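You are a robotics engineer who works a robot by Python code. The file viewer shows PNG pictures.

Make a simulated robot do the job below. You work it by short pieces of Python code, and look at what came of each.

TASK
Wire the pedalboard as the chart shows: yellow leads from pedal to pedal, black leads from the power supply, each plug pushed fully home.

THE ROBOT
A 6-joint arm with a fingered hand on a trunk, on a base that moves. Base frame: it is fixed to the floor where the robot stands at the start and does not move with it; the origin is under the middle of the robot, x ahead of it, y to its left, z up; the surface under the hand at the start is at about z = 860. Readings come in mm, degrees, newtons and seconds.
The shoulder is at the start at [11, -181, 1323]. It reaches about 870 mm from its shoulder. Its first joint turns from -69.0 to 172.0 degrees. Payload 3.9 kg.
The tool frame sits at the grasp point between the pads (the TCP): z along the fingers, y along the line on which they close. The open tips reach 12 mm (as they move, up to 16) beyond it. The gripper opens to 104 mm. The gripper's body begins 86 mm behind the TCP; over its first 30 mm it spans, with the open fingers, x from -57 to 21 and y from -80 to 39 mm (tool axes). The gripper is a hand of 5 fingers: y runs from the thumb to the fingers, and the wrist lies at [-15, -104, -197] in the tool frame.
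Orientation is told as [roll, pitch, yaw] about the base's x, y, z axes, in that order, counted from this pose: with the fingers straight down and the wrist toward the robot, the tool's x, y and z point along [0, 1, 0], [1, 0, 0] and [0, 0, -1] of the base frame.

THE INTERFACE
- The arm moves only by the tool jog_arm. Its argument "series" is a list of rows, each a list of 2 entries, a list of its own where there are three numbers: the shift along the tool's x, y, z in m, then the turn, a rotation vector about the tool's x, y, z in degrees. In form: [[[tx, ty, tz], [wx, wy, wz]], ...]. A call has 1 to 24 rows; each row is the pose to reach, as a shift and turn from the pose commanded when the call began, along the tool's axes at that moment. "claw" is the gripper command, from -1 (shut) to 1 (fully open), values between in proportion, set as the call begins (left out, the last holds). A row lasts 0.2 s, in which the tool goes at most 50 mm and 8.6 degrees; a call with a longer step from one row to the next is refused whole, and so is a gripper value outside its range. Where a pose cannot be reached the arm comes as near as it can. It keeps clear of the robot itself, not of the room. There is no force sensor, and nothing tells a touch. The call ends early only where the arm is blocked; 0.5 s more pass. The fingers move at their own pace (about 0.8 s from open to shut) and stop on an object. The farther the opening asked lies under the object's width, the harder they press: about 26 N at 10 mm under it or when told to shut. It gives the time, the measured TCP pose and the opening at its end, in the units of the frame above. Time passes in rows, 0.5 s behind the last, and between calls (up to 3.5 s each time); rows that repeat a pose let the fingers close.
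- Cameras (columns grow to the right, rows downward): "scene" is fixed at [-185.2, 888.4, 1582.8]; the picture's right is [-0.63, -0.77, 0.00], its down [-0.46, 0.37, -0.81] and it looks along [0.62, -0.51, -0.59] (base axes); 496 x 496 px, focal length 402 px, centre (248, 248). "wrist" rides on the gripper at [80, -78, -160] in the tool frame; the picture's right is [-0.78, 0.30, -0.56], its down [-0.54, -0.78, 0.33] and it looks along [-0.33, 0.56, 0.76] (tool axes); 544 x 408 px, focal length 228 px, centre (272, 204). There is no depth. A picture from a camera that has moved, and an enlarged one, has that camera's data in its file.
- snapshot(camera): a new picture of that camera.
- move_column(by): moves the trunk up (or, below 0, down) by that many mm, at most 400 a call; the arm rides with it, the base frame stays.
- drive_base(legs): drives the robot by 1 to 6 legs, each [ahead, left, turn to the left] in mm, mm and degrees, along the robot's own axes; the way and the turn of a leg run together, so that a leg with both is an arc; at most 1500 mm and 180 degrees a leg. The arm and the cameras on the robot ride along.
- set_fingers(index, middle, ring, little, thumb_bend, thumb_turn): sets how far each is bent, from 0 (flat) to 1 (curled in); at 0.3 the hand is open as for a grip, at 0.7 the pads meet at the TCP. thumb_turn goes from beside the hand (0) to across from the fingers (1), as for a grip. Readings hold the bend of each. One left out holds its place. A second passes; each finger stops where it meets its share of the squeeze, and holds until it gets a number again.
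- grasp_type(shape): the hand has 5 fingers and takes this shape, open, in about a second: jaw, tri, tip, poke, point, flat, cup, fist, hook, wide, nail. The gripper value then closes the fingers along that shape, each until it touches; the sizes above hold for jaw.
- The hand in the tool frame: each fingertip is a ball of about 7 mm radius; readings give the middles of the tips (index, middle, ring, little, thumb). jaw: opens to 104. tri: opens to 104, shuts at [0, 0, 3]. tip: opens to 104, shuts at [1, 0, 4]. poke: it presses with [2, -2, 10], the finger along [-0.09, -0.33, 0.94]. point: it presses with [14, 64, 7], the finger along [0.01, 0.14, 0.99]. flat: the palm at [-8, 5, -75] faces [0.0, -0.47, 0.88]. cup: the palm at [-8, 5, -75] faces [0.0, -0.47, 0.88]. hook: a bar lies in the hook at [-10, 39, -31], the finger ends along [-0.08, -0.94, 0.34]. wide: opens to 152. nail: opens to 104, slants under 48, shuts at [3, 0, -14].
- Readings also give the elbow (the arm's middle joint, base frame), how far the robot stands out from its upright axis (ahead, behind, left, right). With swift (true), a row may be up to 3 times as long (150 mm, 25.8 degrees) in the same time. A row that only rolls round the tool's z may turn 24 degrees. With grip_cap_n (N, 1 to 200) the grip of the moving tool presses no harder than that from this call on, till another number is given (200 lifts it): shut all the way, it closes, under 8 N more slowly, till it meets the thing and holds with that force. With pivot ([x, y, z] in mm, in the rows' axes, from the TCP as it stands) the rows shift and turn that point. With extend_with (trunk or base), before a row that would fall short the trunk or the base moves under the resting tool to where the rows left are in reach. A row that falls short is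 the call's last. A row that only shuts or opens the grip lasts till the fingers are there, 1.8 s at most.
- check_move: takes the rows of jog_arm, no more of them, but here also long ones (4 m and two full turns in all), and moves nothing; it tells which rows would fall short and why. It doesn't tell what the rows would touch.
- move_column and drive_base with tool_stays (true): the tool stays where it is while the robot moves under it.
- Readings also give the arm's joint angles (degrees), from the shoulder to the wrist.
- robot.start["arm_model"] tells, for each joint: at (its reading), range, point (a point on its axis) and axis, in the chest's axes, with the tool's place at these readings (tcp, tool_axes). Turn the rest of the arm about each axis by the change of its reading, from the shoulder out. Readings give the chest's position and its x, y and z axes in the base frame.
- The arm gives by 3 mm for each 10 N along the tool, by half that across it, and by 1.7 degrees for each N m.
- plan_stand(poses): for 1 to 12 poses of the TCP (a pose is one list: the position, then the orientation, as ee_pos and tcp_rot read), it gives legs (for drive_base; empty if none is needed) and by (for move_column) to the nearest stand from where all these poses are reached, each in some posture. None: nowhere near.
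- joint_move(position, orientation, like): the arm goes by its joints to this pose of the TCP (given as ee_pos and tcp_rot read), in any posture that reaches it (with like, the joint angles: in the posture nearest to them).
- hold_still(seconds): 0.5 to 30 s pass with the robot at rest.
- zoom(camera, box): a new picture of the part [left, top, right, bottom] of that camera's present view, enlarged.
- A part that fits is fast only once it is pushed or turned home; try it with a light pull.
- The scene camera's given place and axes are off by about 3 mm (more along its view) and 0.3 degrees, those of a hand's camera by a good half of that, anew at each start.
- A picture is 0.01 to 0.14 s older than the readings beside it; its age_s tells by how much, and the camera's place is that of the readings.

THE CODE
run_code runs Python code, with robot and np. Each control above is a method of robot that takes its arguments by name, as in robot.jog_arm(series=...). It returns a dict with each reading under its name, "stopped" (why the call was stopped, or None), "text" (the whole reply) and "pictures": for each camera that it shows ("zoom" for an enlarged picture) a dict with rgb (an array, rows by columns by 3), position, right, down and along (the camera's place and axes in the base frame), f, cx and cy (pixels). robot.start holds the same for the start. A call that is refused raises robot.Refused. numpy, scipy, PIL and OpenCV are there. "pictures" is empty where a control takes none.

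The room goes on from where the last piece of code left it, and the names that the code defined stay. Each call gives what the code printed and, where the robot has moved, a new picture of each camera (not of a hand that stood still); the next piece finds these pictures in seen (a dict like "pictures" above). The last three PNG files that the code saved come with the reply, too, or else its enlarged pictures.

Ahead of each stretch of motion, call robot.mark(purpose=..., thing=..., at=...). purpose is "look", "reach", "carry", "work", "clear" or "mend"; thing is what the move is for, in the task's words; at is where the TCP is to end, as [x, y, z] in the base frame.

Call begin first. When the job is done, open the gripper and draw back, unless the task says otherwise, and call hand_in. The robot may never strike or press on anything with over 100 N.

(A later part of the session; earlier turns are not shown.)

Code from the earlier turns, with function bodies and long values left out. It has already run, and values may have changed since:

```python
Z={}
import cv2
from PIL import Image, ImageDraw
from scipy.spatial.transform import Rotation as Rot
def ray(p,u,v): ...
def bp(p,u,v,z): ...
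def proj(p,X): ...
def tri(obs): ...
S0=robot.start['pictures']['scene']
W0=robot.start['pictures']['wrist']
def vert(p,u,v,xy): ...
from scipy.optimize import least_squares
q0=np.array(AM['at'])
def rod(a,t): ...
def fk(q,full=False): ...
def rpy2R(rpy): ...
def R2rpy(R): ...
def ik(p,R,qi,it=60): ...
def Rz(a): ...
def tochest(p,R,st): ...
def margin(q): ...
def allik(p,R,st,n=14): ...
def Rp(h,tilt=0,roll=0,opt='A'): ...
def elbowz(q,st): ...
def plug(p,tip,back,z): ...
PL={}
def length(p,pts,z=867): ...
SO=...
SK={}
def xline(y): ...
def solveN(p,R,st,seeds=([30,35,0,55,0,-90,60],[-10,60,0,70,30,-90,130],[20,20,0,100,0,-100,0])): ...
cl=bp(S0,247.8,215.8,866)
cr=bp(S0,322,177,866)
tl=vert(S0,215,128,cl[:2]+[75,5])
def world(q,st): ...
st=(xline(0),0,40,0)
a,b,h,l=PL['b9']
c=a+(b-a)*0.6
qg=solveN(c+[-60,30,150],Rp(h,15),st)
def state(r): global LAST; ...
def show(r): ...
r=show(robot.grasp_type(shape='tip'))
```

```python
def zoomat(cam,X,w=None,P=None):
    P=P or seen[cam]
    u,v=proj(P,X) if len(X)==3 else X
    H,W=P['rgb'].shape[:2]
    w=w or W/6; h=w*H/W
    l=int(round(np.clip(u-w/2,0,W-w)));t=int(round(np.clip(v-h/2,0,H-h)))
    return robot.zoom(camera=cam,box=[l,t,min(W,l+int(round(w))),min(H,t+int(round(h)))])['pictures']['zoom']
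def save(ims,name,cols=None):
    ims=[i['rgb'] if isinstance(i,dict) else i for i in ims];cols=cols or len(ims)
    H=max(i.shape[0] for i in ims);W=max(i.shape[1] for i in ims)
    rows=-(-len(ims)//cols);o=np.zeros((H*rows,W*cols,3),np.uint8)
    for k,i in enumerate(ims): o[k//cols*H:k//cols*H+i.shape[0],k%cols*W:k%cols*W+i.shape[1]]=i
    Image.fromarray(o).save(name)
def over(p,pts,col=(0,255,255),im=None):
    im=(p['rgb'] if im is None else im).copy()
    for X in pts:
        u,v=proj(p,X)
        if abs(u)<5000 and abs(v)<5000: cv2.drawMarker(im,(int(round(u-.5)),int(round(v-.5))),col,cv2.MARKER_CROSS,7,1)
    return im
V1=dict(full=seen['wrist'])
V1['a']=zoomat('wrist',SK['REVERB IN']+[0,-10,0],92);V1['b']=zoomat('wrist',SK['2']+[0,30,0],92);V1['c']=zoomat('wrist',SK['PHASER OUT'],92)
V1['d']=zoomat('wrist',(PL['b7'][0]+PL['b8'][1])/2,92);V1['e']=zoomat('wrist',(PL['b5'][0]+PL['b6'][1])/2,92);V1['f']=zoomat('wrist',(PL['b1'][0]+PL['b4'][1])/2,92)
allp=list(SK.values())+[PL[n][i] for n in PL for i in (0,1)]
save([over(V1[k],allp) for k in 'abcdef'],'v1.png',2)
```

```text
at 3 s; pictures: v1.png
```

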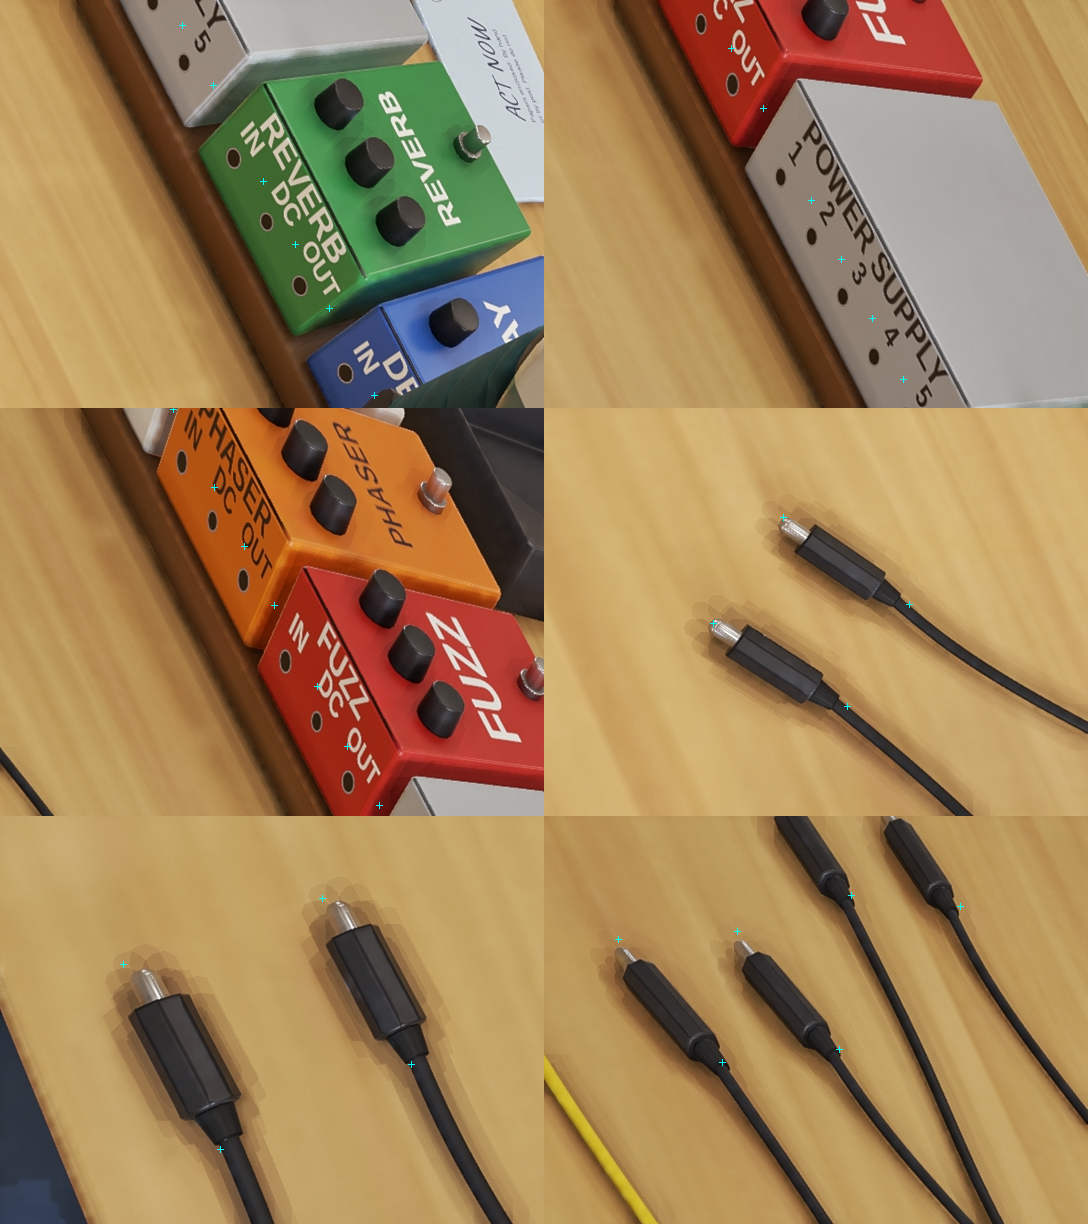

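```python
def blob(p,u,v,r=12):
    im=p['rgb'].astype(float);u0,v0=int(u),int(v)
    a,b=max(0,v0-r),max(0,u0-r)
    pat=im[a:v0+r+1,b:u0+r+1].max(2)
    c=np.median(pat[v0-a-1:v0-a+2,u0-b-1:u0-b+2]);bg=np.percentile(pat,70)
    m=(pat<(c+bg)/2).astype(np.uint8);n,lab=cv2.connectedComponents(m,connectivity=4);L=lab[v0-a,u0-b]
    if L==0: return None
    ys,xs=np.nonzero(lab==L)
    return xs.mean()+b+.5,ys.mean()+a+.5,len(xs)
OBS=[]  # (point name, view id, pic, u, v, sigma px)
def addobs(n,view,p,u,v,s=1.0,ref=False,r=12):
    if ref:
        o=blob(p,u,v,r)
        if o is None or np.hypot(o[0]-u,o[1]-v)>4: print('bad',n,view,o);return
        u,v=o[:2]
    OBS.append((n,view,{k:p[k] for k in p if k!='rgb'},u,v,s))
for n,(z,u,v) in SO.items(): addobs(n,'S',Z[z],u,v,0.7,True,15)
for n,k,u,v in [('4','a',153,3),('5','a',183,63),('REVERB IN','a',233,158),('REVERB DC','a',266,221),('REVERB OUT','a',299,286),('DELAY IN','a',345,373),
  ('FUZZ DC','b',157,24),('FUZZ OUT','b',188,84),('1','b',236,176),('2','b',267,236),('3','b',298,296),('4','b',330,356),
  ('PHASER IN','c',181,54),('PHASER DC','c',212,113),('PHASER OUT','c',243,172),('FUZZ IN','c',285,253),('FUZZ DC','c',316,313),('FUZZ OUT','c',347,374)][1:]:
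    addobs(n,'V1',V1[k],u,v,0.7,True,14)
for n,a,w,b in [('y1t',(89,198),'w3',(210,70)),('y2t',(139,221),'w3',(173,139)),('y3t',(189,236),'w3',(165,210)),('y4t',(241,261),'w3',(124,292)),('y5t',(274,349),'w2',(134,176)),('y6t',(344,365),'w2',(115,301)),
   ('y1b',(156,166),'w3',(326,135)),('y3b',(255,201),'w3',(293,272)),('y5b',(299,290),'w2',(337,166)),('y6b',(365,304),'w2',(327,278))]:
    addobs(n,'S',Z['c'],*a,2.5);addobs(n,'V0',Z[w],*b,2)
for n,z,a,k,b in [('b7b','b',(65,210),'d',(354,198)),('b8b','b',(116,218),'d',(293,296)),('b5b','b',(188,337),'e',(415,244)),('b6b','b',(235,363),'e',(229,324)),('b4b','a',(215,247),'f',(178,251)),('b3b','a',(181,231),'f',(291,240))]:
    addobs(n,'S',Z[z],*a,2.5);addobs(n,'V1',V1[k],*b,2)
def corr(p,cs,cv_=None):
    # cs: shift(3, camera axes) + rotation(3, deg, camera axes)
    Rc=np.array([p['right'],p['down'],p['along']]).T
    u,_,v=np.linalg.svd(Rc);Rc=u@v
    q=dict(p);q['position']=np.array(p['position'])+Rc@cs[:3]
    Rn=Rc@Rot.from_rotvec(np.radians(cs[3:])).as_matrix()
    q['right'],q['down'],q['along']=Rn.T
    return q
CS=np.zeros(6);CW=np.zeros(6);PTS={}
def bundle(verbose=True):
    global CS,CW,PTS,CV
    names=sorted({o[0] for o in OBS});names=[n for n in names if len({o[1] for o in OBS if o[0]==n})>1 or n in SK]
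    obs=[o for o in OBS if o[0] in names];views=sorted({o[1] for o in obs if o[1]!='S'})
    X0=np.array([PTS[n] if n in PTS else (SK[n] if n in SK else tri([(o[2],o[3],o[4]) for o in obs if o[0]==n])[0]) for n in names])
    ni={n:i for i,n in enumerate(names)};vi={n:i for i,n in enumerate(views)};nv=len(views)
    sk=[ni[n] for n in names if n in SK]
    Rc=np.array([[o[2]['right'],o[2]['down'],o[2]['along']] for o in obs]);u,_,v=np.linalg.svd(Rc);Rc=u@v
    C=np.array([o[2]['position'] for o in obs]);F=np.array([o[2]['f'] for o in obs]);UV=np.array([[o[3]-o[2]['cx'],o[4]-o[2]['cy']] for o in obs]);SG=np.array([o[5] for o in obs])
    pi=np.array([ni[o[0]] for o in obs]);ii=np.array([-1 if o[1]=='S' else vi[o[1]] for o in obs])
    def res(x):
        cs,cw,ln=x[:6],x[6:12],x[12:15];cv_=x[15:15+6*nv].reshape(-1,6);X=x[15+6*nv:].reshape(-1,3)
        c=np.where((ii<0)[:,None],cs,cw+cv_[ii])
        Y=np.einsum('nij,nj->ni',Rc,X[pi]-C)-c[:,:3]
        Y=Rot.from_rotvec(-np.radians(c[:,3:])).apply(Y)
        e=(F[:,None]*Y[:,:2]/Y[:,2:]-UV)/SG[:,None]
        return np.r_[e.ravel(),cs/[3,3,5,.3,.3,.3],cw/[1.7,1.7,2.5,.17,.17,.17],(cv_/[.3,.3,.3,.07,.07,.07]).ravel(),(X[sk,2]-ln[2])/.1,(X[sk,0]-ln[0]-ln[1]*(X[sk,1]-500)/1000)/.1]
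    x0=np.r_[CS,CW,770,-63,900,np.zeros(6*nv),X0.ravel()]
    s=least_squares(res,x0,loss='soft_l1',f_scale=2,x_scale='jac');x=s.x
    CS,CW=x[:6],x[6:12];CV={v:x[15+6*i:21+6*i] for v,i in vi.items()};PTS={n:x[15+6*nv+3*i:18+6*nv+3*i] for n,i in ni.items()}
    cov=np.linalg.inv(s.jac.T@s.jac);sd=np.sqrt(np.diag(cov))
    with np.printoptions(precision=2):
        print('CS',CS,'CW',CW,'+-',sd[6:12],'line',x[12:15],'+-',sd[12:15],'heading',np.degrees(np.arctan(-x[13]/1000)),'rms',np.sqrt(np.mean(s.fun[:2*len(obs)]**2)))
        if verbose: print({v:c for v,c in CV.items()})
    e=np.linalg.norm(s.fun[:2*len(obs)].reshape(-1,2),axis=1)
    print('outliers',[(o[0],o[1],round(k,1)) for o,k in zip(obs,e) if k>3])
    if verbose:
        for n in names: print(n,PTS[n],end=' | ')
    return x[12:15]
LN=bundle()
```

```text
CS [-1.06  1.56  1.25 -0.17  0.02 -0.23] CW [-0.21 -0.17 -1.59 -0.04  0.03  0.01] +- [1.52 1.64 2.39 0.14 0.15 0.12] line [760.3  -65.93 900.33] +- [3.7  2.74 3.79] heading 3.772274327331034 rms 0.22195516998085046
{'V0': array([ 0.01, -0.04, -0.  ,  0.01,  0.  ,  0.01]), 'V1': array([-0.02,  0.03, -0.02, -0.02, -0.  , -0.01])}
outliers []
1 [756.6 556.  900.3] | 2 [758.6 525.9 900.3] | 3 [760.6 495.8 900.3] | 4 [762.6 465.8 900.3] | 5 [764.5 435.8 900.3] | DELAY DC [776.5 253.6 900.3] | DELAY IN [774.5 284.6 900.3] | DELAY OUT [778.6 222.4 900.3] | FUZZ DC [751.5 634.  900.3] | FUZZ IN [749.4 665.  900.3] | FUZZ OUT [753.5 603.  900.3] | PHASER DC [744.6 738.1 900.3] | PHASER IN [742.6 769.2 900.3] | PHASER OUT [746.7 707.1 900.3] | REVERB DC [769.7 357.6 900.3] | REVERB IN [767.6 388.7 900.3] | REVERB OUT [771.7 326.7 900.3] | TUNER DC [737.7 842.2 900.3] | TUNER IN [735.7 873.1 900.3] | TUNER OUT [739.8 811.1 900.3] | b3b [524.2 651.9 866.8] | b4b [486.6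 637.4 867.6] | b5b [386.4 245.7 866.6] | b6b [347.2 241.1 866.9] | b7b [551.4 210.6 865.6] | b8b [519.  188.5 866.7] | y1b [ 595.7 -200.3  869.7] | y1t [ 594.5 -135.2  868.1] | y2t [ 554.3 -136.6  868.9] | y3b [ 526.2 -214.5  869. ] | y3t [ 524.3 -149.4  867.1] | y4t [ 485.3 -151.4  866.6] | y5b [ 439.  -145.1  870.8] | y5t [410.4 -86.3 867. ] | y6b [ 403.4 -162.1  871.4] | y6t [ 374.5 -104.   867.1] |
at 3 s; pictures: none, as the robot has not moved
```

```python
def cS(p): return corr(p,CS)
def cW(p): return corr(p,CW)
for n,z,t_,b_ in [('b1','a',(24,261),(68,232)),('b2','a',(51,281),(94,252)),('b3','a',(146,264),(181,231)),('b4','a',(180,280),(215,247)),('L1','a',(129,355),(196,308)),('L2','a',(157,380),(224,333)),
  ('b5','b',(144,370),(188,337)),('b6','b',(190,398),(235,363)),('b7','b',(50,247),(65,210)),('b8','b',(104,255),(116,218)),('b9','b',(193,118),(226,98)),('b10','b',(234,135),(269,113)),
  ('y1','c',(89,198),(156,166)),('y2','c',(139,221),(205,188)),('y3','c',(189,236),(255,201)),('y4','c',(241,261),(307,223)),('y5','c',(274,349),(299,290)),('y6','c',(344,365),(365,304))]:
    PL[n]=plug(cS(Z[z]),t_,b_,867 if n[0]=='b' else 868.5)
print(PL['b9'],PL['b10'],plug(cW(Z['w1']),(123,43),(184,68),867))
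def stand(r=None):
    r=r or LAST;x,y,h=r['robot x, y, heading'];return (x,y,h,32-r['trunk travel left (down, up)'][1])
a,b,h,l=PL['b9'];c=a+(b-a)*0.55
Rg=Rp(h,15);pg=c+[-25,-15,110]
qg=solveN(pg,Rg,stand());print(pg,R2rpy(Rg),qg)
try:
    r=show(robot.joint_move(position=pg.tolist(),orientation=R2rpy(Rg).tolist(),like=qg.tolist()))
except robot.Refused as e: print('refused',e)
```

```text
(array([583.1,  42.5, 867. ]), array([587.9,  -1.7, 867. ]), np.float64(96.2920784258022), np.float64(44.48877733127256)) (array([543.5,  34.9, 867. ]), array([548.7, -12.4, 867. ]), np.float64(96.21293624293963), np.float64(47.55832503844397)) (array([580.8,  43. , 867. ]), array([590.1,  -2. , 867. ]), np.float64(101.60917305445926), np.float64(45.942346087741534))
[560.8   3.2 977. ] [15.   0.   6.3] [ -4.9  36.    0.  122.3  17.5 -77.6  56.4]
t 10.3 stopped None pos [560.1, 1.5, 978.2] rot [15.1, 0.0, 6.2] w 104.0 q [-5.0, 35.6, 0.0, 122.4, 16.8, -77.5, 56.6] base [-2.2, -1.1, 39.7] trunk [-425.0, 32.0]
at 10 s; pictures: scene, wrist
```

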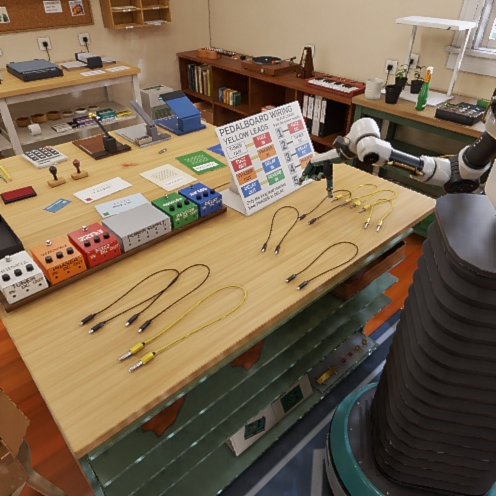

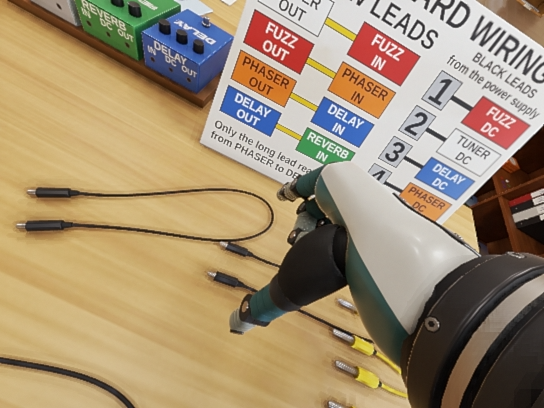

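```python
V2=dict(full=seen['wrist'])
V2['a']=zoomat('wrist',(232,264),92);V2['b']=zoomat('wrist',PTS['DELAY DC'],92);V2['c']=zoomat('wrist',PTS['REVERB DC'],92);V2['d']=zoomat('wrist',(50,210),92)
V2['e']=zoomat('wrist',(360,350),92);V2['f']=zoomat('wrist',(215,130),140)
save([over(cW(V2[k]),list(PTS.values())+[PL['b9'][0],PL['b9'][1],PL['b10'][0],PL['b10'][1]]) for k in 'abcdef'],'v.png',2)
zoomat('scene',pg+[0,0,-10],83);
```

```text
at 10 s; pictures: v.png
```

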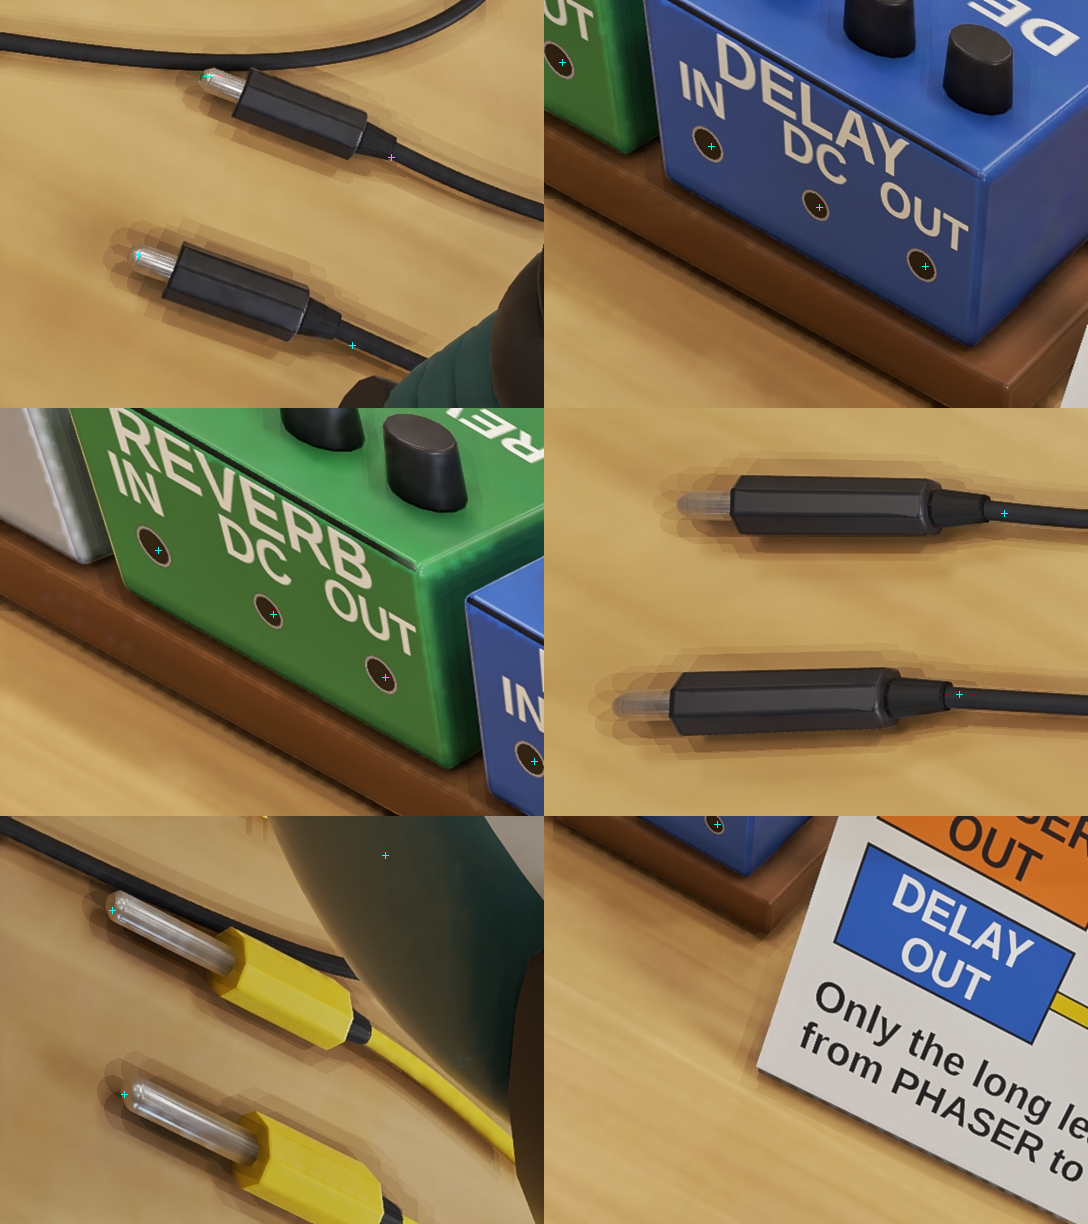

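```python
for n,k,u,v in [('REVERB OUT','b',15,59),('DELAY IN','b',163,144),('DELAY DC','b',271,205),('DELAY OUT','b',377,265),('REVERB IN','c',154,138),('REVERB DC','c',268,202),('REVERB OUT','c',381,267)][1:]:
    addobs(n,'V2',V2[k],u,v,0.7,True,24)
addobs('b7b','V2',V2['d'],443,101,2);addobs('b8b','V2',V2['d'],406,288,2)
addobs('b9b','V2',V2['a'],393,149,2);addobs('b9b','V0',Z['w1'],183,67.5,1.2);addobs('b9b','S',Z['b'],226,98,2.5)
addobs('b10b','V2',V2['a'],338,326,2);addobs('b10b','V0',Z['w1'],161,106,1.2)
addobs('y3b','V2',V2['e'],370,216,4) if 0 else None
addobs('y2b','V2',V2['e'],369,220,3);addobs('y2b','V0',Z['w3'],297,203,2);addobs('y2b','S',Z['c'],205,188,2.5)
addobs('chartL','V2',V2['f'],213,253,1.5);addobs('chartL','V0',W0,92.5,67.5,0.7)
LN=bundle()
```

```text
CS [-1.04  0.91  1.47 -0.17 -0.02 -0.22] CW [-0.71 -0.99 -1.43 -0.01  0.13 -0.01] +- [1.26 1.25 2.1  0.11 0.11 0.1 ] line [760.66 -65.72 901.16] +- [2.72 2.35 2.45] heading 3.760109889187435 rms 0.271426807909303
{'V0': array([ 0.  , -0.03,  0.02,  0.01,  0.01, -0.02]), 'V1': array([-0.05,  0.02, -0.03, -0.02, -0.01,  0.02]), 'V2': array([ 0.03, -0.02, -0.01,  0.01,  0.03, -0.  ])}
outliers []
1 [756.9 556.6 901.2] | 2 [758.9 526.5 901.2] | 3 [760.9 496.5 901.2] | 4 [762.9 466.5 901.2] | 5 [764.8 436.5 901.2] | DELAY DC [776.8 254.4 901.2] | DELAY IN [774.8 285.4 901.2] | DELAY OUT [778.8 223.4 901.2] | FUZZ DC [751.8 634.6 901.2] | FUZZ IN [749.8 665.6 901.2] | FUZZ OUT [753.8 603.6 901.2] | PHASER DC [745.  738.6 901.2] | PHASER IN [742.9 769.6 901.2] | PHASER OUT [747.  707.6 901.2] | REVERB DC [770.  358.4 901.2] | REVERB IN [767.9 389.5 901.2] | REVERB OUT [772.  327.5 901.2] | TUNER DC [738.1 842.6 901.2] | TUNER IN [736.1 873.5 901.2] | TUNER OUT [740.2 811.5 901.2] | b10b [552.3  -7.9 864.8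] | b3b [524.7 652.3 867.5] | b4b [487.1 637.8 868.2] | b5b [386.9 246.5 867.4] | b6b [347.9 242.  867.7] | b7b [550.7 211.7 868.7] | b8b [519.  189.3 867.7] | b9b [590.9  -1.  867.1] | chartL [701.9 150.9 873.7] | y1b [ 597.  -200.2  869.5] | y1t [ 595.7 -135.1  868. ] | y2b [ 558.7 -202.2  868.9] | y2t [ 555.5 -136.5  868.8] | y3b [ 527.5 -214.5  868.8] | y3t [ 525.5 -149.3  867. ] | y4t [ 486.4 -151.3  866.5] | y5b [ 440.1 -145.   870.7] | y5t [411.5 -86.2 867. ] | y6b [ 404.4 -162.   871.4] | y6t [ 375.6 -103.9  867.1] |
at 10 s; pictures: none, as the robot has not moved
```

```python
from scipy.ndimage import gaussian_filter1d
from scipy.spatial.transform import Slerp
def cur(r=None):
    r=r or LAST;return np.array(r['ee_pos'],float),rpy2R(r['tcp_rot'])
def mkpath(wps,v=38,w=7.5,smooth=0.06,start=None,ramp=2.0):
    p0,R0=start or cur();P=[p0];Rs=[R0]
    for p,R in wps: P.append(np.array(p,float));Rs.append(Rs[-1] if R is None else R)
    RR=Rot.from_matrix(np.array(Rs));P=np.array(P)
    d=np.maximum(np.maximum(np.linalg.norm(np.diff(P,axis=0),axis=1)/v,np.degrees((RR[1:]*RR[:-1].inv()).magnitude())/w),1e-4)
    s=np.r_[0,np.cumsum(d)];N=400;ss=np.linspace(0,s[-1],N)
    PP=np.stack([np.interp(ss,s,P[:,i]) for i in range(3)],1);QQ=Slerp(s,RR)(np.clip(ss,0,s[-1])).as_quat()
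    for i in range(1,N):
        if QQ[i]@QQ[i-1]<0: QQ[i]*=-1
    if len(wps)>1 and smooth>0:
        def sm(A):
            E=np.r_[2*A[0]-A[:0:-1],A,2*A[-1]-A[-2::-1]]
            return gaussian_filter1d(E,min(smooth*N,1.0*N/s[-1]),axis=0)[N-1:2*N-1]
        PP=sm(PP);QQ=sm(QQ)
    n=max(1,int(np.ceil(s[-1]+min(ramp,s[-1]))));a=min(ramp,n/2)
    tt=np.linspace(0,n,2001);vv=np.minimum(1,np.minimum(tt,n-tt)/a);u=np.cumsum(vv);u=(u-u[0])/(u[-1]-u[0])
    ui=np.interp(np.arange(1,n+1),tt,u)*(N-1)
    pp=np.stack([np.interp(ui,np.arange(N),PP[:,i]) for i in range(3)],1);qq=np.stack([np.interp(ui,np.arange(N),QQ[:,i]) for i in range(4)],1)
    return [(p,Rot.from_quat(q).as_matrix()) for p,q in zip(pp,qq)]
def torows(path,p0,R0):
    return [[(R0.T@(p-p0)/1000).tolist(),np.degrees(Rot.from_matrix(R0.T@R).as_rotvec()).tolist()] for p,R in path]
def simq(path,st=None,q=None):
    st=st or stand();q=np.array(LAST['joint angles'] if q is None else q);out=[]
    for p,R in path:
        q,e=ik(*tochest(p,R,st),q);out.append(np.r_[q,e*200])
    return np.array(out)
def go(wps,claw=None,v=38,w=7.5,smooth=0.06,hold=0,dry=False,ramp=2.0,**kw):
    path=mkpath(wps,v,w,smooth,ramp=ramp);path+=[path[-1]]*hold
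    Q=simq(path)
    if Q[:,7].max()>1 or dry:
        print(Q)
        if not dry: raise Exception('ik')
    p0,R0=cur()
    n=len(path);k=-(-n//24);m=-(-n//k)
    for i in range(0,n,m):
        rows=torows(path[i:i+m],p0,R0)
        if dry or i==0:
            c=robot.check_move(series=rows)
            if dry: print(n,c['text']);return
            if 'short' in c['text'] and 'no row' not in c['text'].lower() and 'none' not in c['text'].lower(): print(c['text']);raise Exception('check')
        a=dict(kw)
        if claw is not None and i==0: a['claw']=claw
        r=robot.jog_arm(series=rows,**a);state(r)
        if r['stopped']: break
        p0,R0=path[i:i+m][-1]
    show(r);return r
def op(wd): return wd/52-1
TILT=25
PL['b7']=plug(cW(V2['d']),(135,95),(443,101),867.5);print(PL['b7'],plug(cW(V1['d']),(237,111),(354,198),867.5))
a,b,h,l=PL['b7'];d=(a-b)/l;c=b+d*20
Rg=Rp(h,TILT);print(c)
robot.mark(purpose='reach',thing='black lead plug',at=(c+[0,0,4]).tolist())
go([(c+[0,0,75]-d*25,Rg),(c+[0,0,45]-d*8,Rg)],claw=op(26),dry=True)
```

```text
(array([525. , 250. , 867.5]), array([550.9, 212.7, 867.5]), np.float64(124.74340902074876), np.float64(45.42759245692204)) (array([525.5, 251. , 867.5]), array([551.2, 211.4, 867.5]), np.float64(123.01242209913823), np.float64(47.22523280964662))
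[539.5 229.1 867.5]
[[ -3.9  34.7   0.  122.   17.9 -77.7  54.7   0. ]
 [ -0.   29.    0.  119.5  17.8 -78.5  48.    0. ]
 [  4.5  22.8   0.  115.9  18.2 -78.7  40.2   0. ]
 [  8.5  17.7   0.  111.8  19.  -78.4  33.4   0. ]
 [ 12.4  13.5   0.  107.   20.2 -77.6  27.3   0. ]
 [ 16.2   9.9   0.  101.7  21.8 -76.5  21.5   0. ]
 [ 19.3   6.8   0.   96.   23.  -74.7  16.5   0. ]
 [ 19.4   4.5   0.   92.6  21.9 -71.8  14.4   0. ]
 [ 19.2   3.7   0.   91.6  21.3 -70.7  13.9   0. ]]
9 every row is in reach
fingertips at the last pose, as now bent (base frame): [[591.0, 259.0, 909.0], [557.0, 200.0, 950.0], [565.0, 182.0, 950.0], [571.0, 172.0, 951.0], [495.0, 190.0, 909.0]]
at 10 s; pictures: scene, wrist
```

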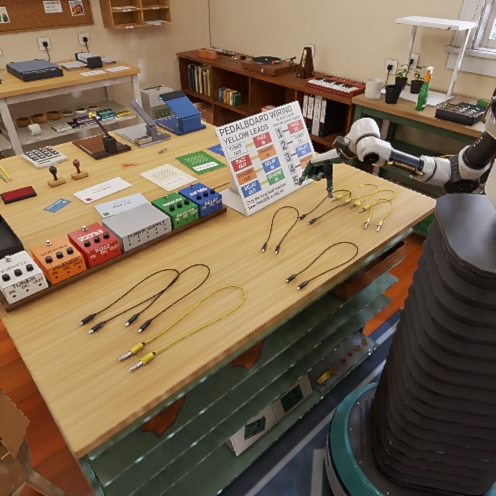

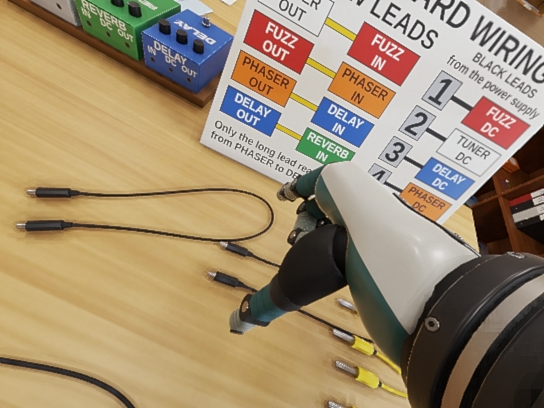

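```python
def go(wps,claw=None,v=38,w=7.5,smooth=0.06,hold=0,dry=False,ramp=2.0,**kw):
    path=mkpath(wps,v,w,smooth,ramp=ramp);path+=[path[-1]]*hold
    Q=simq(path)
    if Q[:,7].max()>1 or dry:
        print(Q)
        if not dry: raise Exception('ik')
    p0,R0=cur()
    n=len(path);k=-(-n//24);m=-(-n//k)
    for i in range(0,n,m):
        rows=torows(path[i:i+m],p0,R0)
        if dry or i==0:
            c=robot.check_move(series=rows)
            if dry: print(n,c['text']);return
            if 'every row is in reach' not in c['text']: print(c['text']);raise Exception('check')
        a=dict(kw)
        if claw is not None and i==0: a['claw']=claw
        r=robot.jog_arm(series=rows,**a);state(r)
        if r['stopped']: break
        p0,R0=path[i:i+m][-1]
    show(r);print('tips',r['fingertips'][0],r['fingertips'][4]);return r
def snap(cam='wrist'):
    p=robot.snapshot(camera=cam)['pictures'][cam];seen[cam]=p;return p
r=go([(c+[0,0,75]-d*25,Rg),(c+[0,0,40]-d*4,Rg)],claw=op(26),hold=1)
print(r['text'])
V3=dict(full=snap());snap('scene')
V3['a']=zoomat('wrist',c,92);V3['b']=zoomat('wrist',(268,246),92);V3['s']=zoomat('scene',c+[0,0,30],83);V3['c']=zoomat('wrist',PTS['DELAY DC'],92)
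save([over(cW(V3['a']),[a,b,PTS['b8b']]),V3['b'],V3['s'],over(cW(V3['c']),PTS.values())],'v.png',2)
```

```text
t 13.1 stopped None pos [542.5, 228.7, 906.7] rot [24.9, 0.0, 34.7] w 24.1 q [19.1, 2.8, 0.0, 90.4, 20.2, -69.2, 13.4] base [-2.2, -1.1, 39.7] trunk [-425.0, 32.0]
tips [0.3, 19.2, 4.4] [0.2, -21.0, 2.5]
time: 13.1
ee_pos: [542.5, 228.7, 906.7]
tcp_rot: [24.9, 0.0, 34.7]
width: 24.1
shape: tip
bend: [0.6, 0.93, 0.95, 0.96, 0.61, 1.0]
fingertips: [[0.3, 19.2, 4.4], [-8.3, -4.9, -47.1], [-24.7, -6.9, -55.2], [-37.6, -7.5, -61.5], [0.2, -21.0, 2.5]]
joint angles: [19.1, 2.8, 0.0, 90.4, 20.2, -69.2, 13.4]
elbow: [239.9, -60.7, 1021.2]
joints allow a turn about the tool's z of: [130.0, -90.0]
trunk travel left (down, up): [-425.0, 32.0]
robot x, y, heading: [-2.2, -1.1, 39.7]
stands out: [607.0, 312.0, 296.0, 306.0]
chest position: [-19.3, -19.1, 1327.9]
chest axes: [[0.7671, 0.6415, -0.0044], [-0.6415, 0.7671, 0.0021], [0.0047, 0.0013, 1.0]]
at 13 s; pictures: scene, wrist, v.png
```

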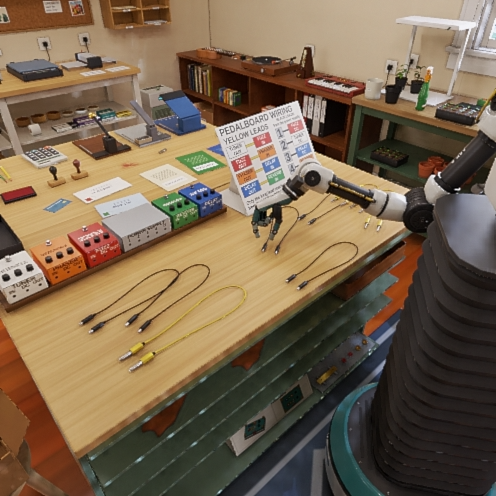

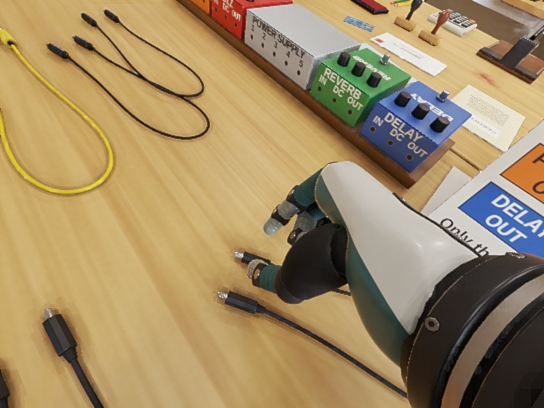

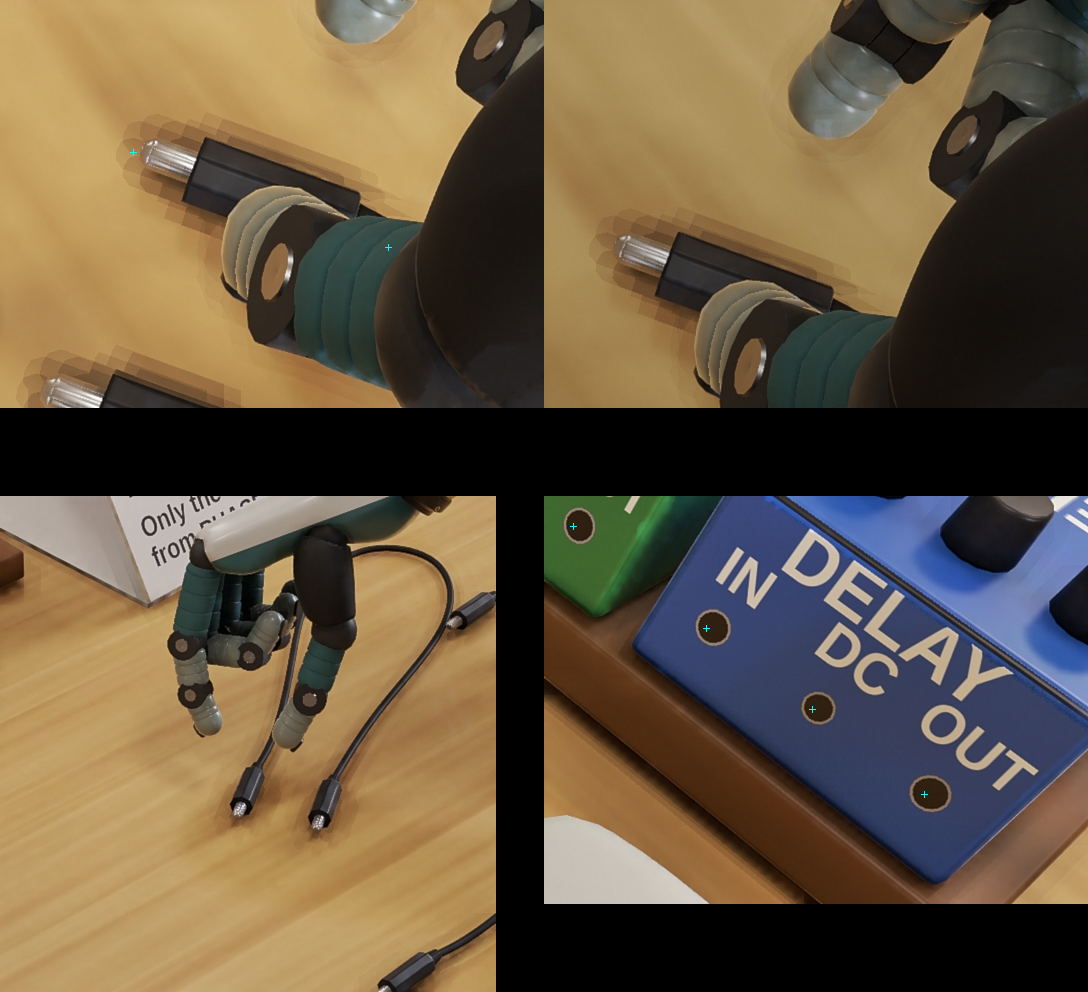

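```python
def autosock(view,names=None,showit=False):
    P=seen['wrist'];ims=[]
    for n in (names or SK):
        X=PTS[n];Pc=cW(P)
        if (X-Pc['position'])@Pc['along']<50: continue
        u,v=proj(Pc,X)
        if not(8<u<536 and 8<v<400): continue
        z=zoomat('wrist',(u,v),92);u,v=proj(cW(z),X)
        dep=(X-Pc['position'])@Pc['along'];rr=int(z['f']*3.6/dep*2.0)+3
        o=blob(z,u,v,rr) if (rr<u<544-rr and rr<v<408-rr) else None
        if o is None or np.hypot(o[0]-u,o[1]-v)>z['f']*2.5/dep: print('skip',n);continue
        OBS.append((n,view,{k:z[k] for k in z if k!='rgb'},o[0],o[1],0.7))
        im=z['rgb'].copy();cv2.circle(im,(int(o[0]),int(o[1])),1,(0,255,255),-1)
        im=np.pad(im,((40,40),(40,40),(0,0)));ims.append(im[int(o[1]):int(o[1])+80,int(o[0]):int(o[0])+80])
    return ims
ims=autosock('V3');save(ims,'v1.png',8)
V3['d']=zoomat('wrist',(240,302),92);V3['e']=zoomat('wrist',(62,335),92);V3['f']=zoomat('wrist',(85,35),92)
p,R=cur();ft=[p+R@np.array(t) for t in LAST['fingertips']]
save([over(cW(V3[k]),list(PTS.values())+ft) for k in 'bdef'],'v.png',2)
save([over(cS(V3['s']),ft)],'v2.png')
```

```text
skip FUZZ IN
skip FUZZ DC
at 13 s; pictures: v1.png, v.png, v2.png
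```

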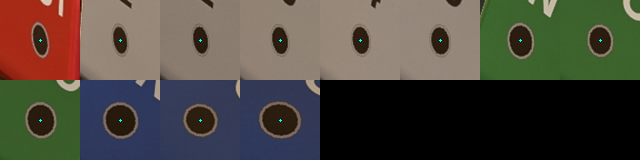

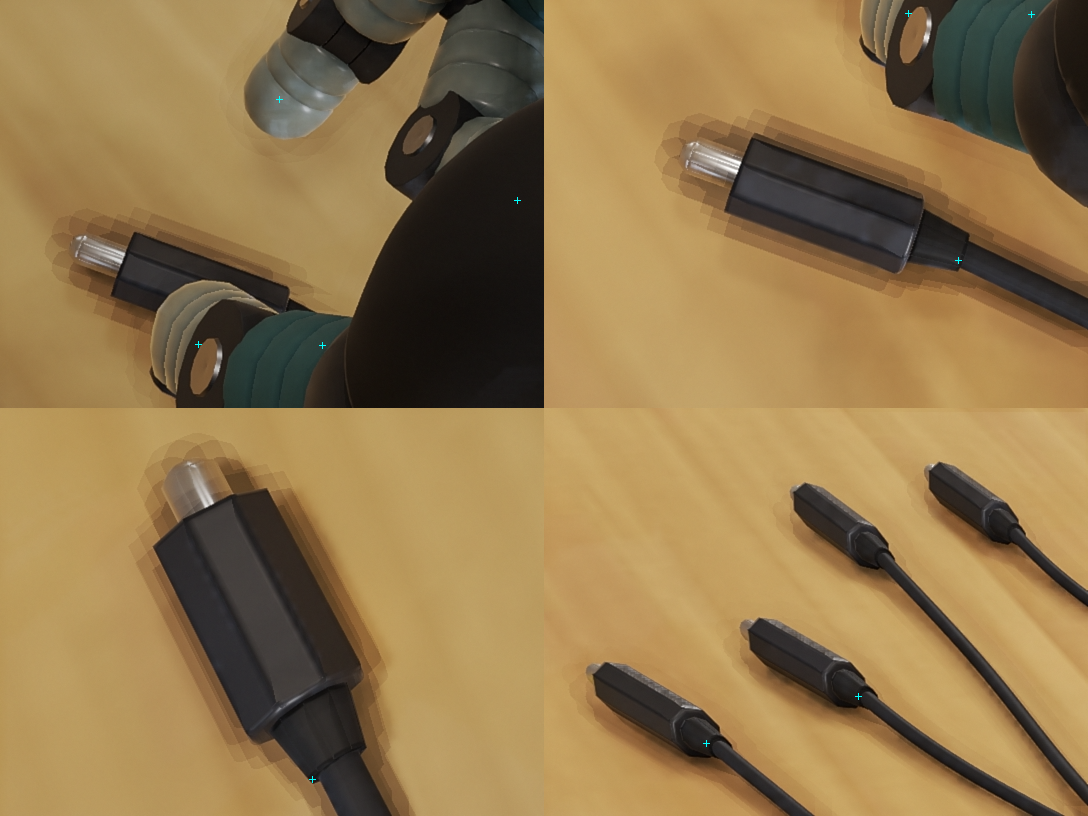

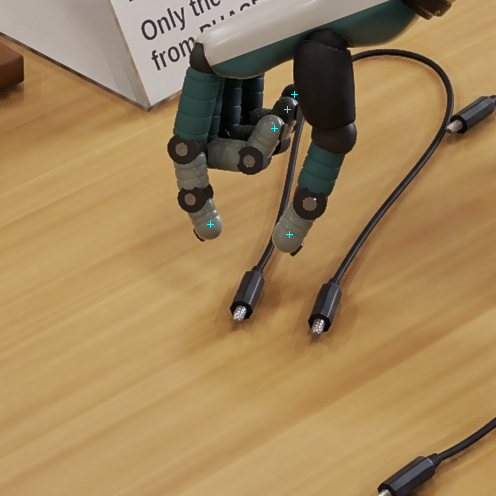

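```python
addobs('b8b','V3',V3['d'],420,251,2);addobs('b5b','V3',V3['e'],339,356,3);addobs('b4b','V3',V3['f'],177,338,2.5);addobs('b3b','V3',V3['f'],325,290,2.5)
LN=bundle(False);print(CV)
from scipy.spatial import ConvexHull
from scipy.ndimage import map_coordinates, gaussian_filter
DIM={'b':dict(ls=9.5,rs=2.75,lb=30,rb=6.0,lt=8,r1=4.0,r2=2.7),'y':dict(ls=30,rs=3.2,lb=28,rb=7.5,lt=8,r1=4.2,r2=3.0)}
def ring(s,r,n,ph=0): 
    a=ph+np.arange(n)*2*np.pi/n;return np.c_[np.full(n,s),r*np.cos(a),r*np.sin(a)]
def parts(D):
    sh=np.vstack([ring(0,D['rs'],20)]+[ring(D['ls']-D['rs']*(1-np.sin(t)),D['rs']*np.cos(t),20) for t in np.radians([0,25,50,72])]+[[[D['ls'],0,0]]])
    bo=np.vstack([ring(0,D['rb'],8,np.pi/8),ring(-D['lb']+1.0,D['rb'],8,np.pi/8),ring(-D['lb'],D['rb']-1.0,8,np.pi/8)])
    bt=np.vstack([ring(-D['lb'],D['r1'],16),ring(-D['lb']-D['lt'],D['r2'],16)])
    return [sh,bo,bt]
def plugR(h,pit,ro): return Rot.from_euler('ZYX',[h,-pit,ro],degrees=True).as_matrix()
def inside(H,uv,m=0): return (uv@H.equations[:,:2].T+H.equations[:,2]).max(1)<m
def sil(p,x,D,step=4,occ=None):
    R=plugR(*x[3:6]);ps=parts(D);uv=[proj(p,x[:3]+a@R.T) for a in ps];Hs=[ConvexHull(u) for u in uv];out=[]
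    for k in range(3):
        vs=Hs[k].vertices
        for i,j in zip(vs,np.roll(vs,-1)):
            e=uv[k][j]-uv[k][i];L=np.linalg.norm(e)
            if L<1.0: continue
            n=np.array([e[1],-e[0]])/L
            for t in (np.arange(max(1,int(L/step)))+.5)/max(1,int(L/step)):
                q=uv[k][i]+t*e
                if any(inside(Hs[m],q[None],2)[0] for m in range(3) if m!=k): continue
                if k==2 and i>=16 and j>=16: continue
                if not(6<q[0]<p['rgb'].shape[1]-6 and 6<q[1]<p['rgb'].shape[0]-6): continue
                if occ is not None and occ(q): continue
                out.append((k,i,j,t,q[0],q[1],n[0],n[1]))
    return np.array(out).reshape(-1,8)
def edges(p,S,rad):
    if 'lab' not in p: p['lab']=gaussian_filter(cv2.cvtColor(p['rgb'].astype(np.float32)/255,cv2.COLOR_RGB2Lab),(0.7,0.7,0))*[1,1.3,1.6]
    ts=np.arange(-rad,rad+.01,.5);P=S[:,None,4:6]+ts[None,:,None]*S[:,None,6:8]-.5
    v=np.stack([map_coordinates(p['lab'][...,c],[P[...,1],P[...,0]],order=1,mode='nearest') for c in range(3)],-1)
    g=np.linalg.norm(v[:,2:]-v[:,:-2],axis=-1);ts=ts[1:-1]
    gw=g*np.exp(-.5*(ts/(rad*.9))**2);i=gw.argmax(1);return S[:,4:6]+ts[i][:,None]*S[:,6:8],g[np.arange(len(i)),i]
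def fitplug(views,x0,kind,prior=None,dims=(),rads=(14,9,6,4,3),occs=None,wts=None):
    D=dict(DIM[kind]);x=np.r_[x0,[D[k] for k in dims]].astype(float)
    for rad in rads:
        data=[]
        for vi,p in enumerate(views):
            sc=p['f']/np.linalg.norm(x[:3]-p['position'])/7
            S=sil(p,x,D,3,occs[vi] if occs else None)
            if len(S)==0: continue
            E,g=edges(p,S,max(2.5,rad*sc));ok=g>3;data.append((p,S[ok],E[ok],1 if wts is None else wts[vi]))
        def res(x):
            Dn=dict(D);Dn.update(zip(dims,x[6:]));ps=parts(Dn);R=plugR(*x[3:6]);o=[]
            off=np.cumsum([0]+[len(a) for a in ps]);A=np.vstack(ps)
            for p,S,E,w in data:
                k=S[:,0].astype(int);X=A[off[k]+S[:,1].astype(int)]*(1-S[:,3:4])+A[off[k]+S[:,2].astype(int)]*S[:,3:4]
                o.append(((proj(p,x[:3]+X@R.T)-E)*S[:,6:8]).sum(1))
            return o
        for it in range(3):
            W=[d[3]/np.sqrt(1+(e/(0.35*rad))**2)/2.0 for d,e in zip(data,res(x))]
            s=least_squares(lambda x:np.r_[np.concatenate([w*e for w,e in zip(W,res(x))]),prior(x) if prior else [],(x[5]-x0[5])/30],x);x=s.x
        D.update(zip(dims,x[6:]))
    sd=np.sqrt(np.diag(np.linalg.pinv(s.jac.T@s.jac)))
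    return x[:6],D,sd,[round(float(np.median(np.abs(e))),2) for e in res(x)]
def drawplug(p,x,D,im=None,col=(0,255,0)):
    im=(p['rgb'] if im is None else im).copy()
    for s in sil(p,x,D,4): im[int(s[5]),int(s[4])]=col
    return im
def crop(im,uv,w=150,h=110,z=2):
    im=np.pad(im,((h,h),(w,w),(0,0)));u,v=int(uv[0])+w,int(uv[1])+h
    u=min(max(u,w),im.shape[1]-w);v=min(max(v,h),im.shape[0]-h)
    return cv2.resize(im[v-h:v+h,u-w:u+w],None,fx=z,fy=z,interpolation=cv2.INTER_CUBIC)
def cV(p,v): return corr(p,CW+CV[v])
vs=[cV(V1['d'],'V1'),cV(V2['d'],'V2'),cV(V3['d'],'V3')]
d8=np.array([np.cos(np.radians(124)),np.sin(np.radians(124)),0])
x8,D,sd,e=fitplug(vs,np.r_[PTS['b8b']+d8*38,124,0,0],'b',dims=('ls','rs','lb','rb','lt','r1','r2'),rads=(14,10,8,6,4,3,3))
with np.printoptions(precision=2): print(x8,{k:round(v,2) for k,v in D.items()},sd,e)
save([drawplug(p,x8,D) for p in vs],'v.png',2)
```

```text
CS [-2.32  2.55  0.06 -0.14 -0.04 -0.13] CW [-1.07 -1.58 -0.08 -0.04  0.16  0.04] +- [1.09 1.19 1.47 0.09 0.09 0.09] line [763.44 -64.1  899.64] +- [2.18 1.94 1.81] heading 3.667902836833197 rms 0.28551447177234796
outliers []
{'V0': array([-0., -0.,  0.,  0.,  0., -0.]), 'V1': array([-0. , -0. ,  0.1, -0. ,  0. ,  0. ]), 'V2': array([ 0.1, -0.1,  0. ,  0. ,  0.1,  0. ]), 'V3': array([-0.1,  0.1, -0.1, -0. , -0.1, -0. ])}
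Traceback (most recent call last):
  File "code21", line 71, in <module>
    x8,D,sd,e=fitplug(vs,np.r_[PTS['b8b']+d8*38,124,0,0],'b',dims=('ls','rs','lb','rb','lt','r1','r2'),rads=(14,10,8,6,4,3,3))
              ~~~~~~~^^^^^^^^^^^^^^^^^^^^^^^^^^^^^^^^^^^^^^^^^^^^^^^^^^^^^^^^^^^^^^^^^^^^^^^^^^^^^^^^^^^^^^^^^^^^^^^^^^^^^^^^^
  File "code21", line 56, in fitplug
    s=least_squares(lambda x:np.r_[np.concatenate([w*e for w,e in zip(W,res(x))]),prior(x) if prior else [],(x[5]-x0[5])/30],x);x=s.x
  File "code21", line 56, in <lambda>
    s=least_squares(lambda x:np.r_[np.concatenate([w*e for w,e in zip(W,res(x))]),prior(x) if prior else [],(x[5]-x0[5])/30],x);x=s.x
                                   ~~~~~~~~~~~~~~^^^^^^^^^^^^^^^^^^^^^^^^^^^^^^^^
ValueError: need at least one array to concatenate
at 13 s; pictures: none, as the robot has not moved
```

```python
def fitplug(views,x0,kind,prior=None,dims=(),rads=(14,9,6,4,3),occs=None,wts=None):
    D=dict(DIM[kind]);x=np.r_[x0,[D[k] for k in dims]].astype(float);xi=x.copy()
    sg=np.r_[8,8,8,15,15,25,[.7]*len(dims)]
    for rad in rads:
        data=[]
        for vi,p in enumerate(views):
            sc=p['f']/np.linalg.norm(x[:3]-p['position'])/7
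            S=sil(p,x,D,3,occs[vi] if occs else None)
            if len(S)==0: continue
            E,g=edges(p,S,max(2.5,round(2*rad*sc)/2));ok=g>3;data.append((p,S[ok],E[ok],1 if wts is None else wts[vi]))
        def res(x):
            Dn=dict(D);Dn.update(zip(dims,x[6:]));ps=parts(Dn);R=plugR(*x[3:6]);o=[]
            off=np.cumsum([0]+[len(a) for a in ps]);A=np.vstack(ps)
            for p,S,E,w in data:
                k=S[:,0].astype(int);X=A[off[k]+S[:,1].astype(int)]*(1-S[:,3:4])+A[off[k]+S[:,2].astype(int)]*S[:,3:4]
                o.append(((proj(p,x[:3]+X@R.T)-E)*S[:,6:8]).sum(1))
            return o
        for it in range(3):
            W=[d[3]/np.sqrt(1+(e/(0.4*rad))**2)/max(2.0,rad/1.5) for d,e in zip(data,res(x))]
            s=least_squares(lambda x:np.r_[np.concatenate([w*e for w,e in zip(W,res(x))]),prior(x) if prior else [],(x-xi)/sg],x,diff_step=None,x_scale=sg);x=s.x
        D.update(zip(dims,x[6:]))
    sd=np.sqrt(np.diag(np.linalg.pinv(s.jac.T@s.jac)))
    return x[:6],D,sd,[round(float(np.median(np.abs(e))),2) for e in res(x)]
x0=np.r_[PTS['b8b']+d8*38,124,0,0];print(x0)
x8,D,sd,e=fitplug(vs,x0,'b',dims=('ls','rs','lb','rb','lt','r1','r2'),rads=(14,10,8,6,4,3,3))
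with np.printoptions(precision=2): print(x8,{k:round(float(v),2) for k,v in D.items()},sd,e)
save([drawplug(p,x8,D) for p in vs],'v.png',2)
```

```text
[499.6 222.2 865.1 124.    0.    0. ]
[499.39 219.86 866.04 125.64   1.05   3.19] {'ls': 9.32, 'rs': 1.66, 'lb': 28.72, 'rb': 5.54, 'lt': 7.96, 'r1': 3.85, 'r2': 2.51} [0.05 0.06 0.15 0.16 0.5  1.57 0.13 0.05 0.15 0.02 0.69 0.12 0.16] [0.5, 0.06, 0.53]
at 13 s; pictures: v.png
```

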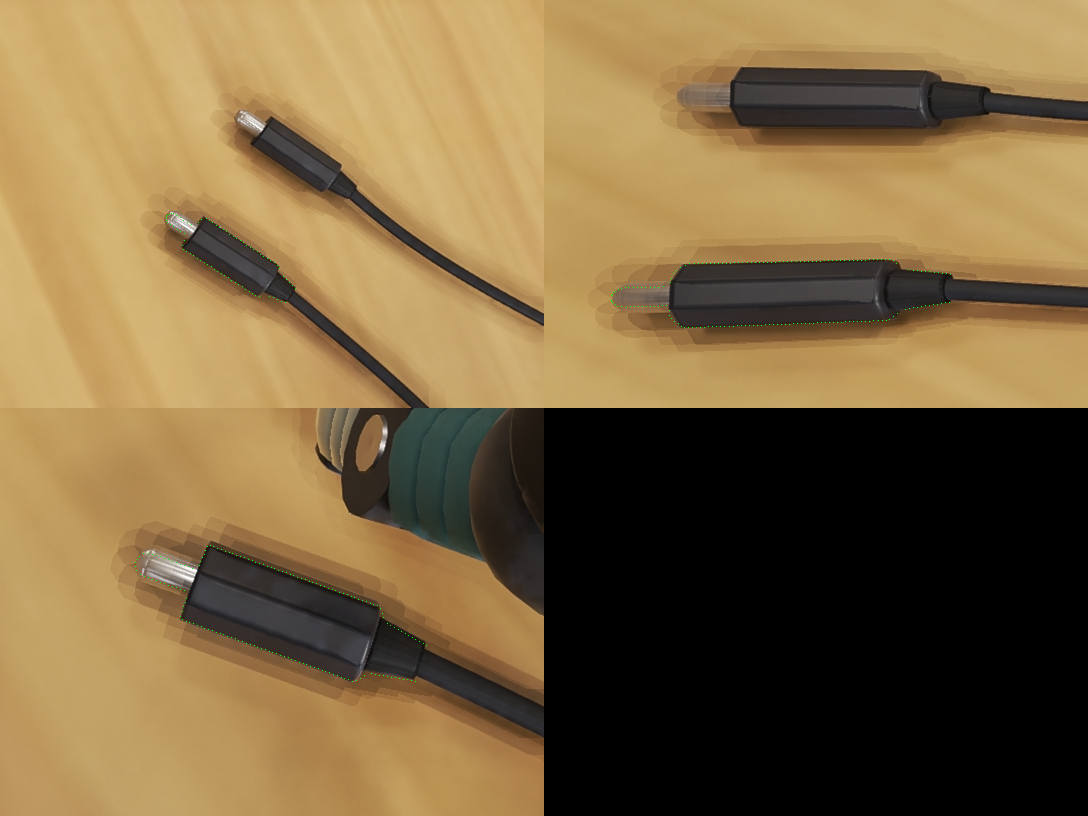

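```python
def parts(D):
    n=D.get('n',8);ph=np.pi/8 if n==8 else 0
    sh=np.vstack([ring(0,D['rs'],20)]+[ring(D['ls']-D['rs']*(1-np.sin(t)),D['rs']*np.cos(t),20) for t in np.radians([0,25,50,72])]+[[[D['ls'],0,0]]])
    bo=np.vstack([ring(0,D['rb'],n,ph),ring(-D['lb']+1.0,D['rb'],n,ph),ring(-D['lb'],D['rb']-0.8,n,ph)])
    bt=np.vstack([ring(-D['lb'],D['r1'],16),ring(-D['lb']-D['lt'],D['r2'],16)])
    return [sh,bo,bt]
DIM['b'].update(rs=2.6,ls=9.5,lb=28.7,rb=5.7,r1=3.9,r2=2.5)
for n in (6,8):
    DIM['b']['n']=n
    x,D,sd,e=fitplug(vs,x8*[1,1,1,1,0,0],'b',dims=('lb','rb','lt','r1','r2'),rads=(6,4,3,3))
    with np.printoptions(precision=2): print(n,x,{k:round(float(v),2) for k,v in D.items()},e)
def lighten(im): return (255*(im/255.)**0.5).astype(np.uint8)
save([lighten(crop(V3['e']['rgb'],(255,200),150,170,2)),lighten(crop(V3['f']['rgb'],(200,270),150,100,2)),crop(V2['e']['rgb'],(250,170),150,110,2)],'v.png',2)
```

```text
6 [499.4  219.76 865.97 125.68   0.53 -20.41] {'ls': 9.5, 'rs': 2.6, 'lb': 28.39, 'rb': 5.55, 'lt': 8.0, 'r1': 3.91, 'r2': 2.55, 'n': 6.0} [0.51, 0.33, 0.59]
8 [499.46 219.71 865.87 125.65   0.29   2.31] {'ls': 9.5, 'rs': 2.6, 'lb': 28.26, 'rb': 5.54, 'lt': 8.0, 'r1': 3.9, 'r2': 2.54, 'n': 8.0} [0.51, 0.43, 0.51]
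at 13 s; pictures: v.png
```

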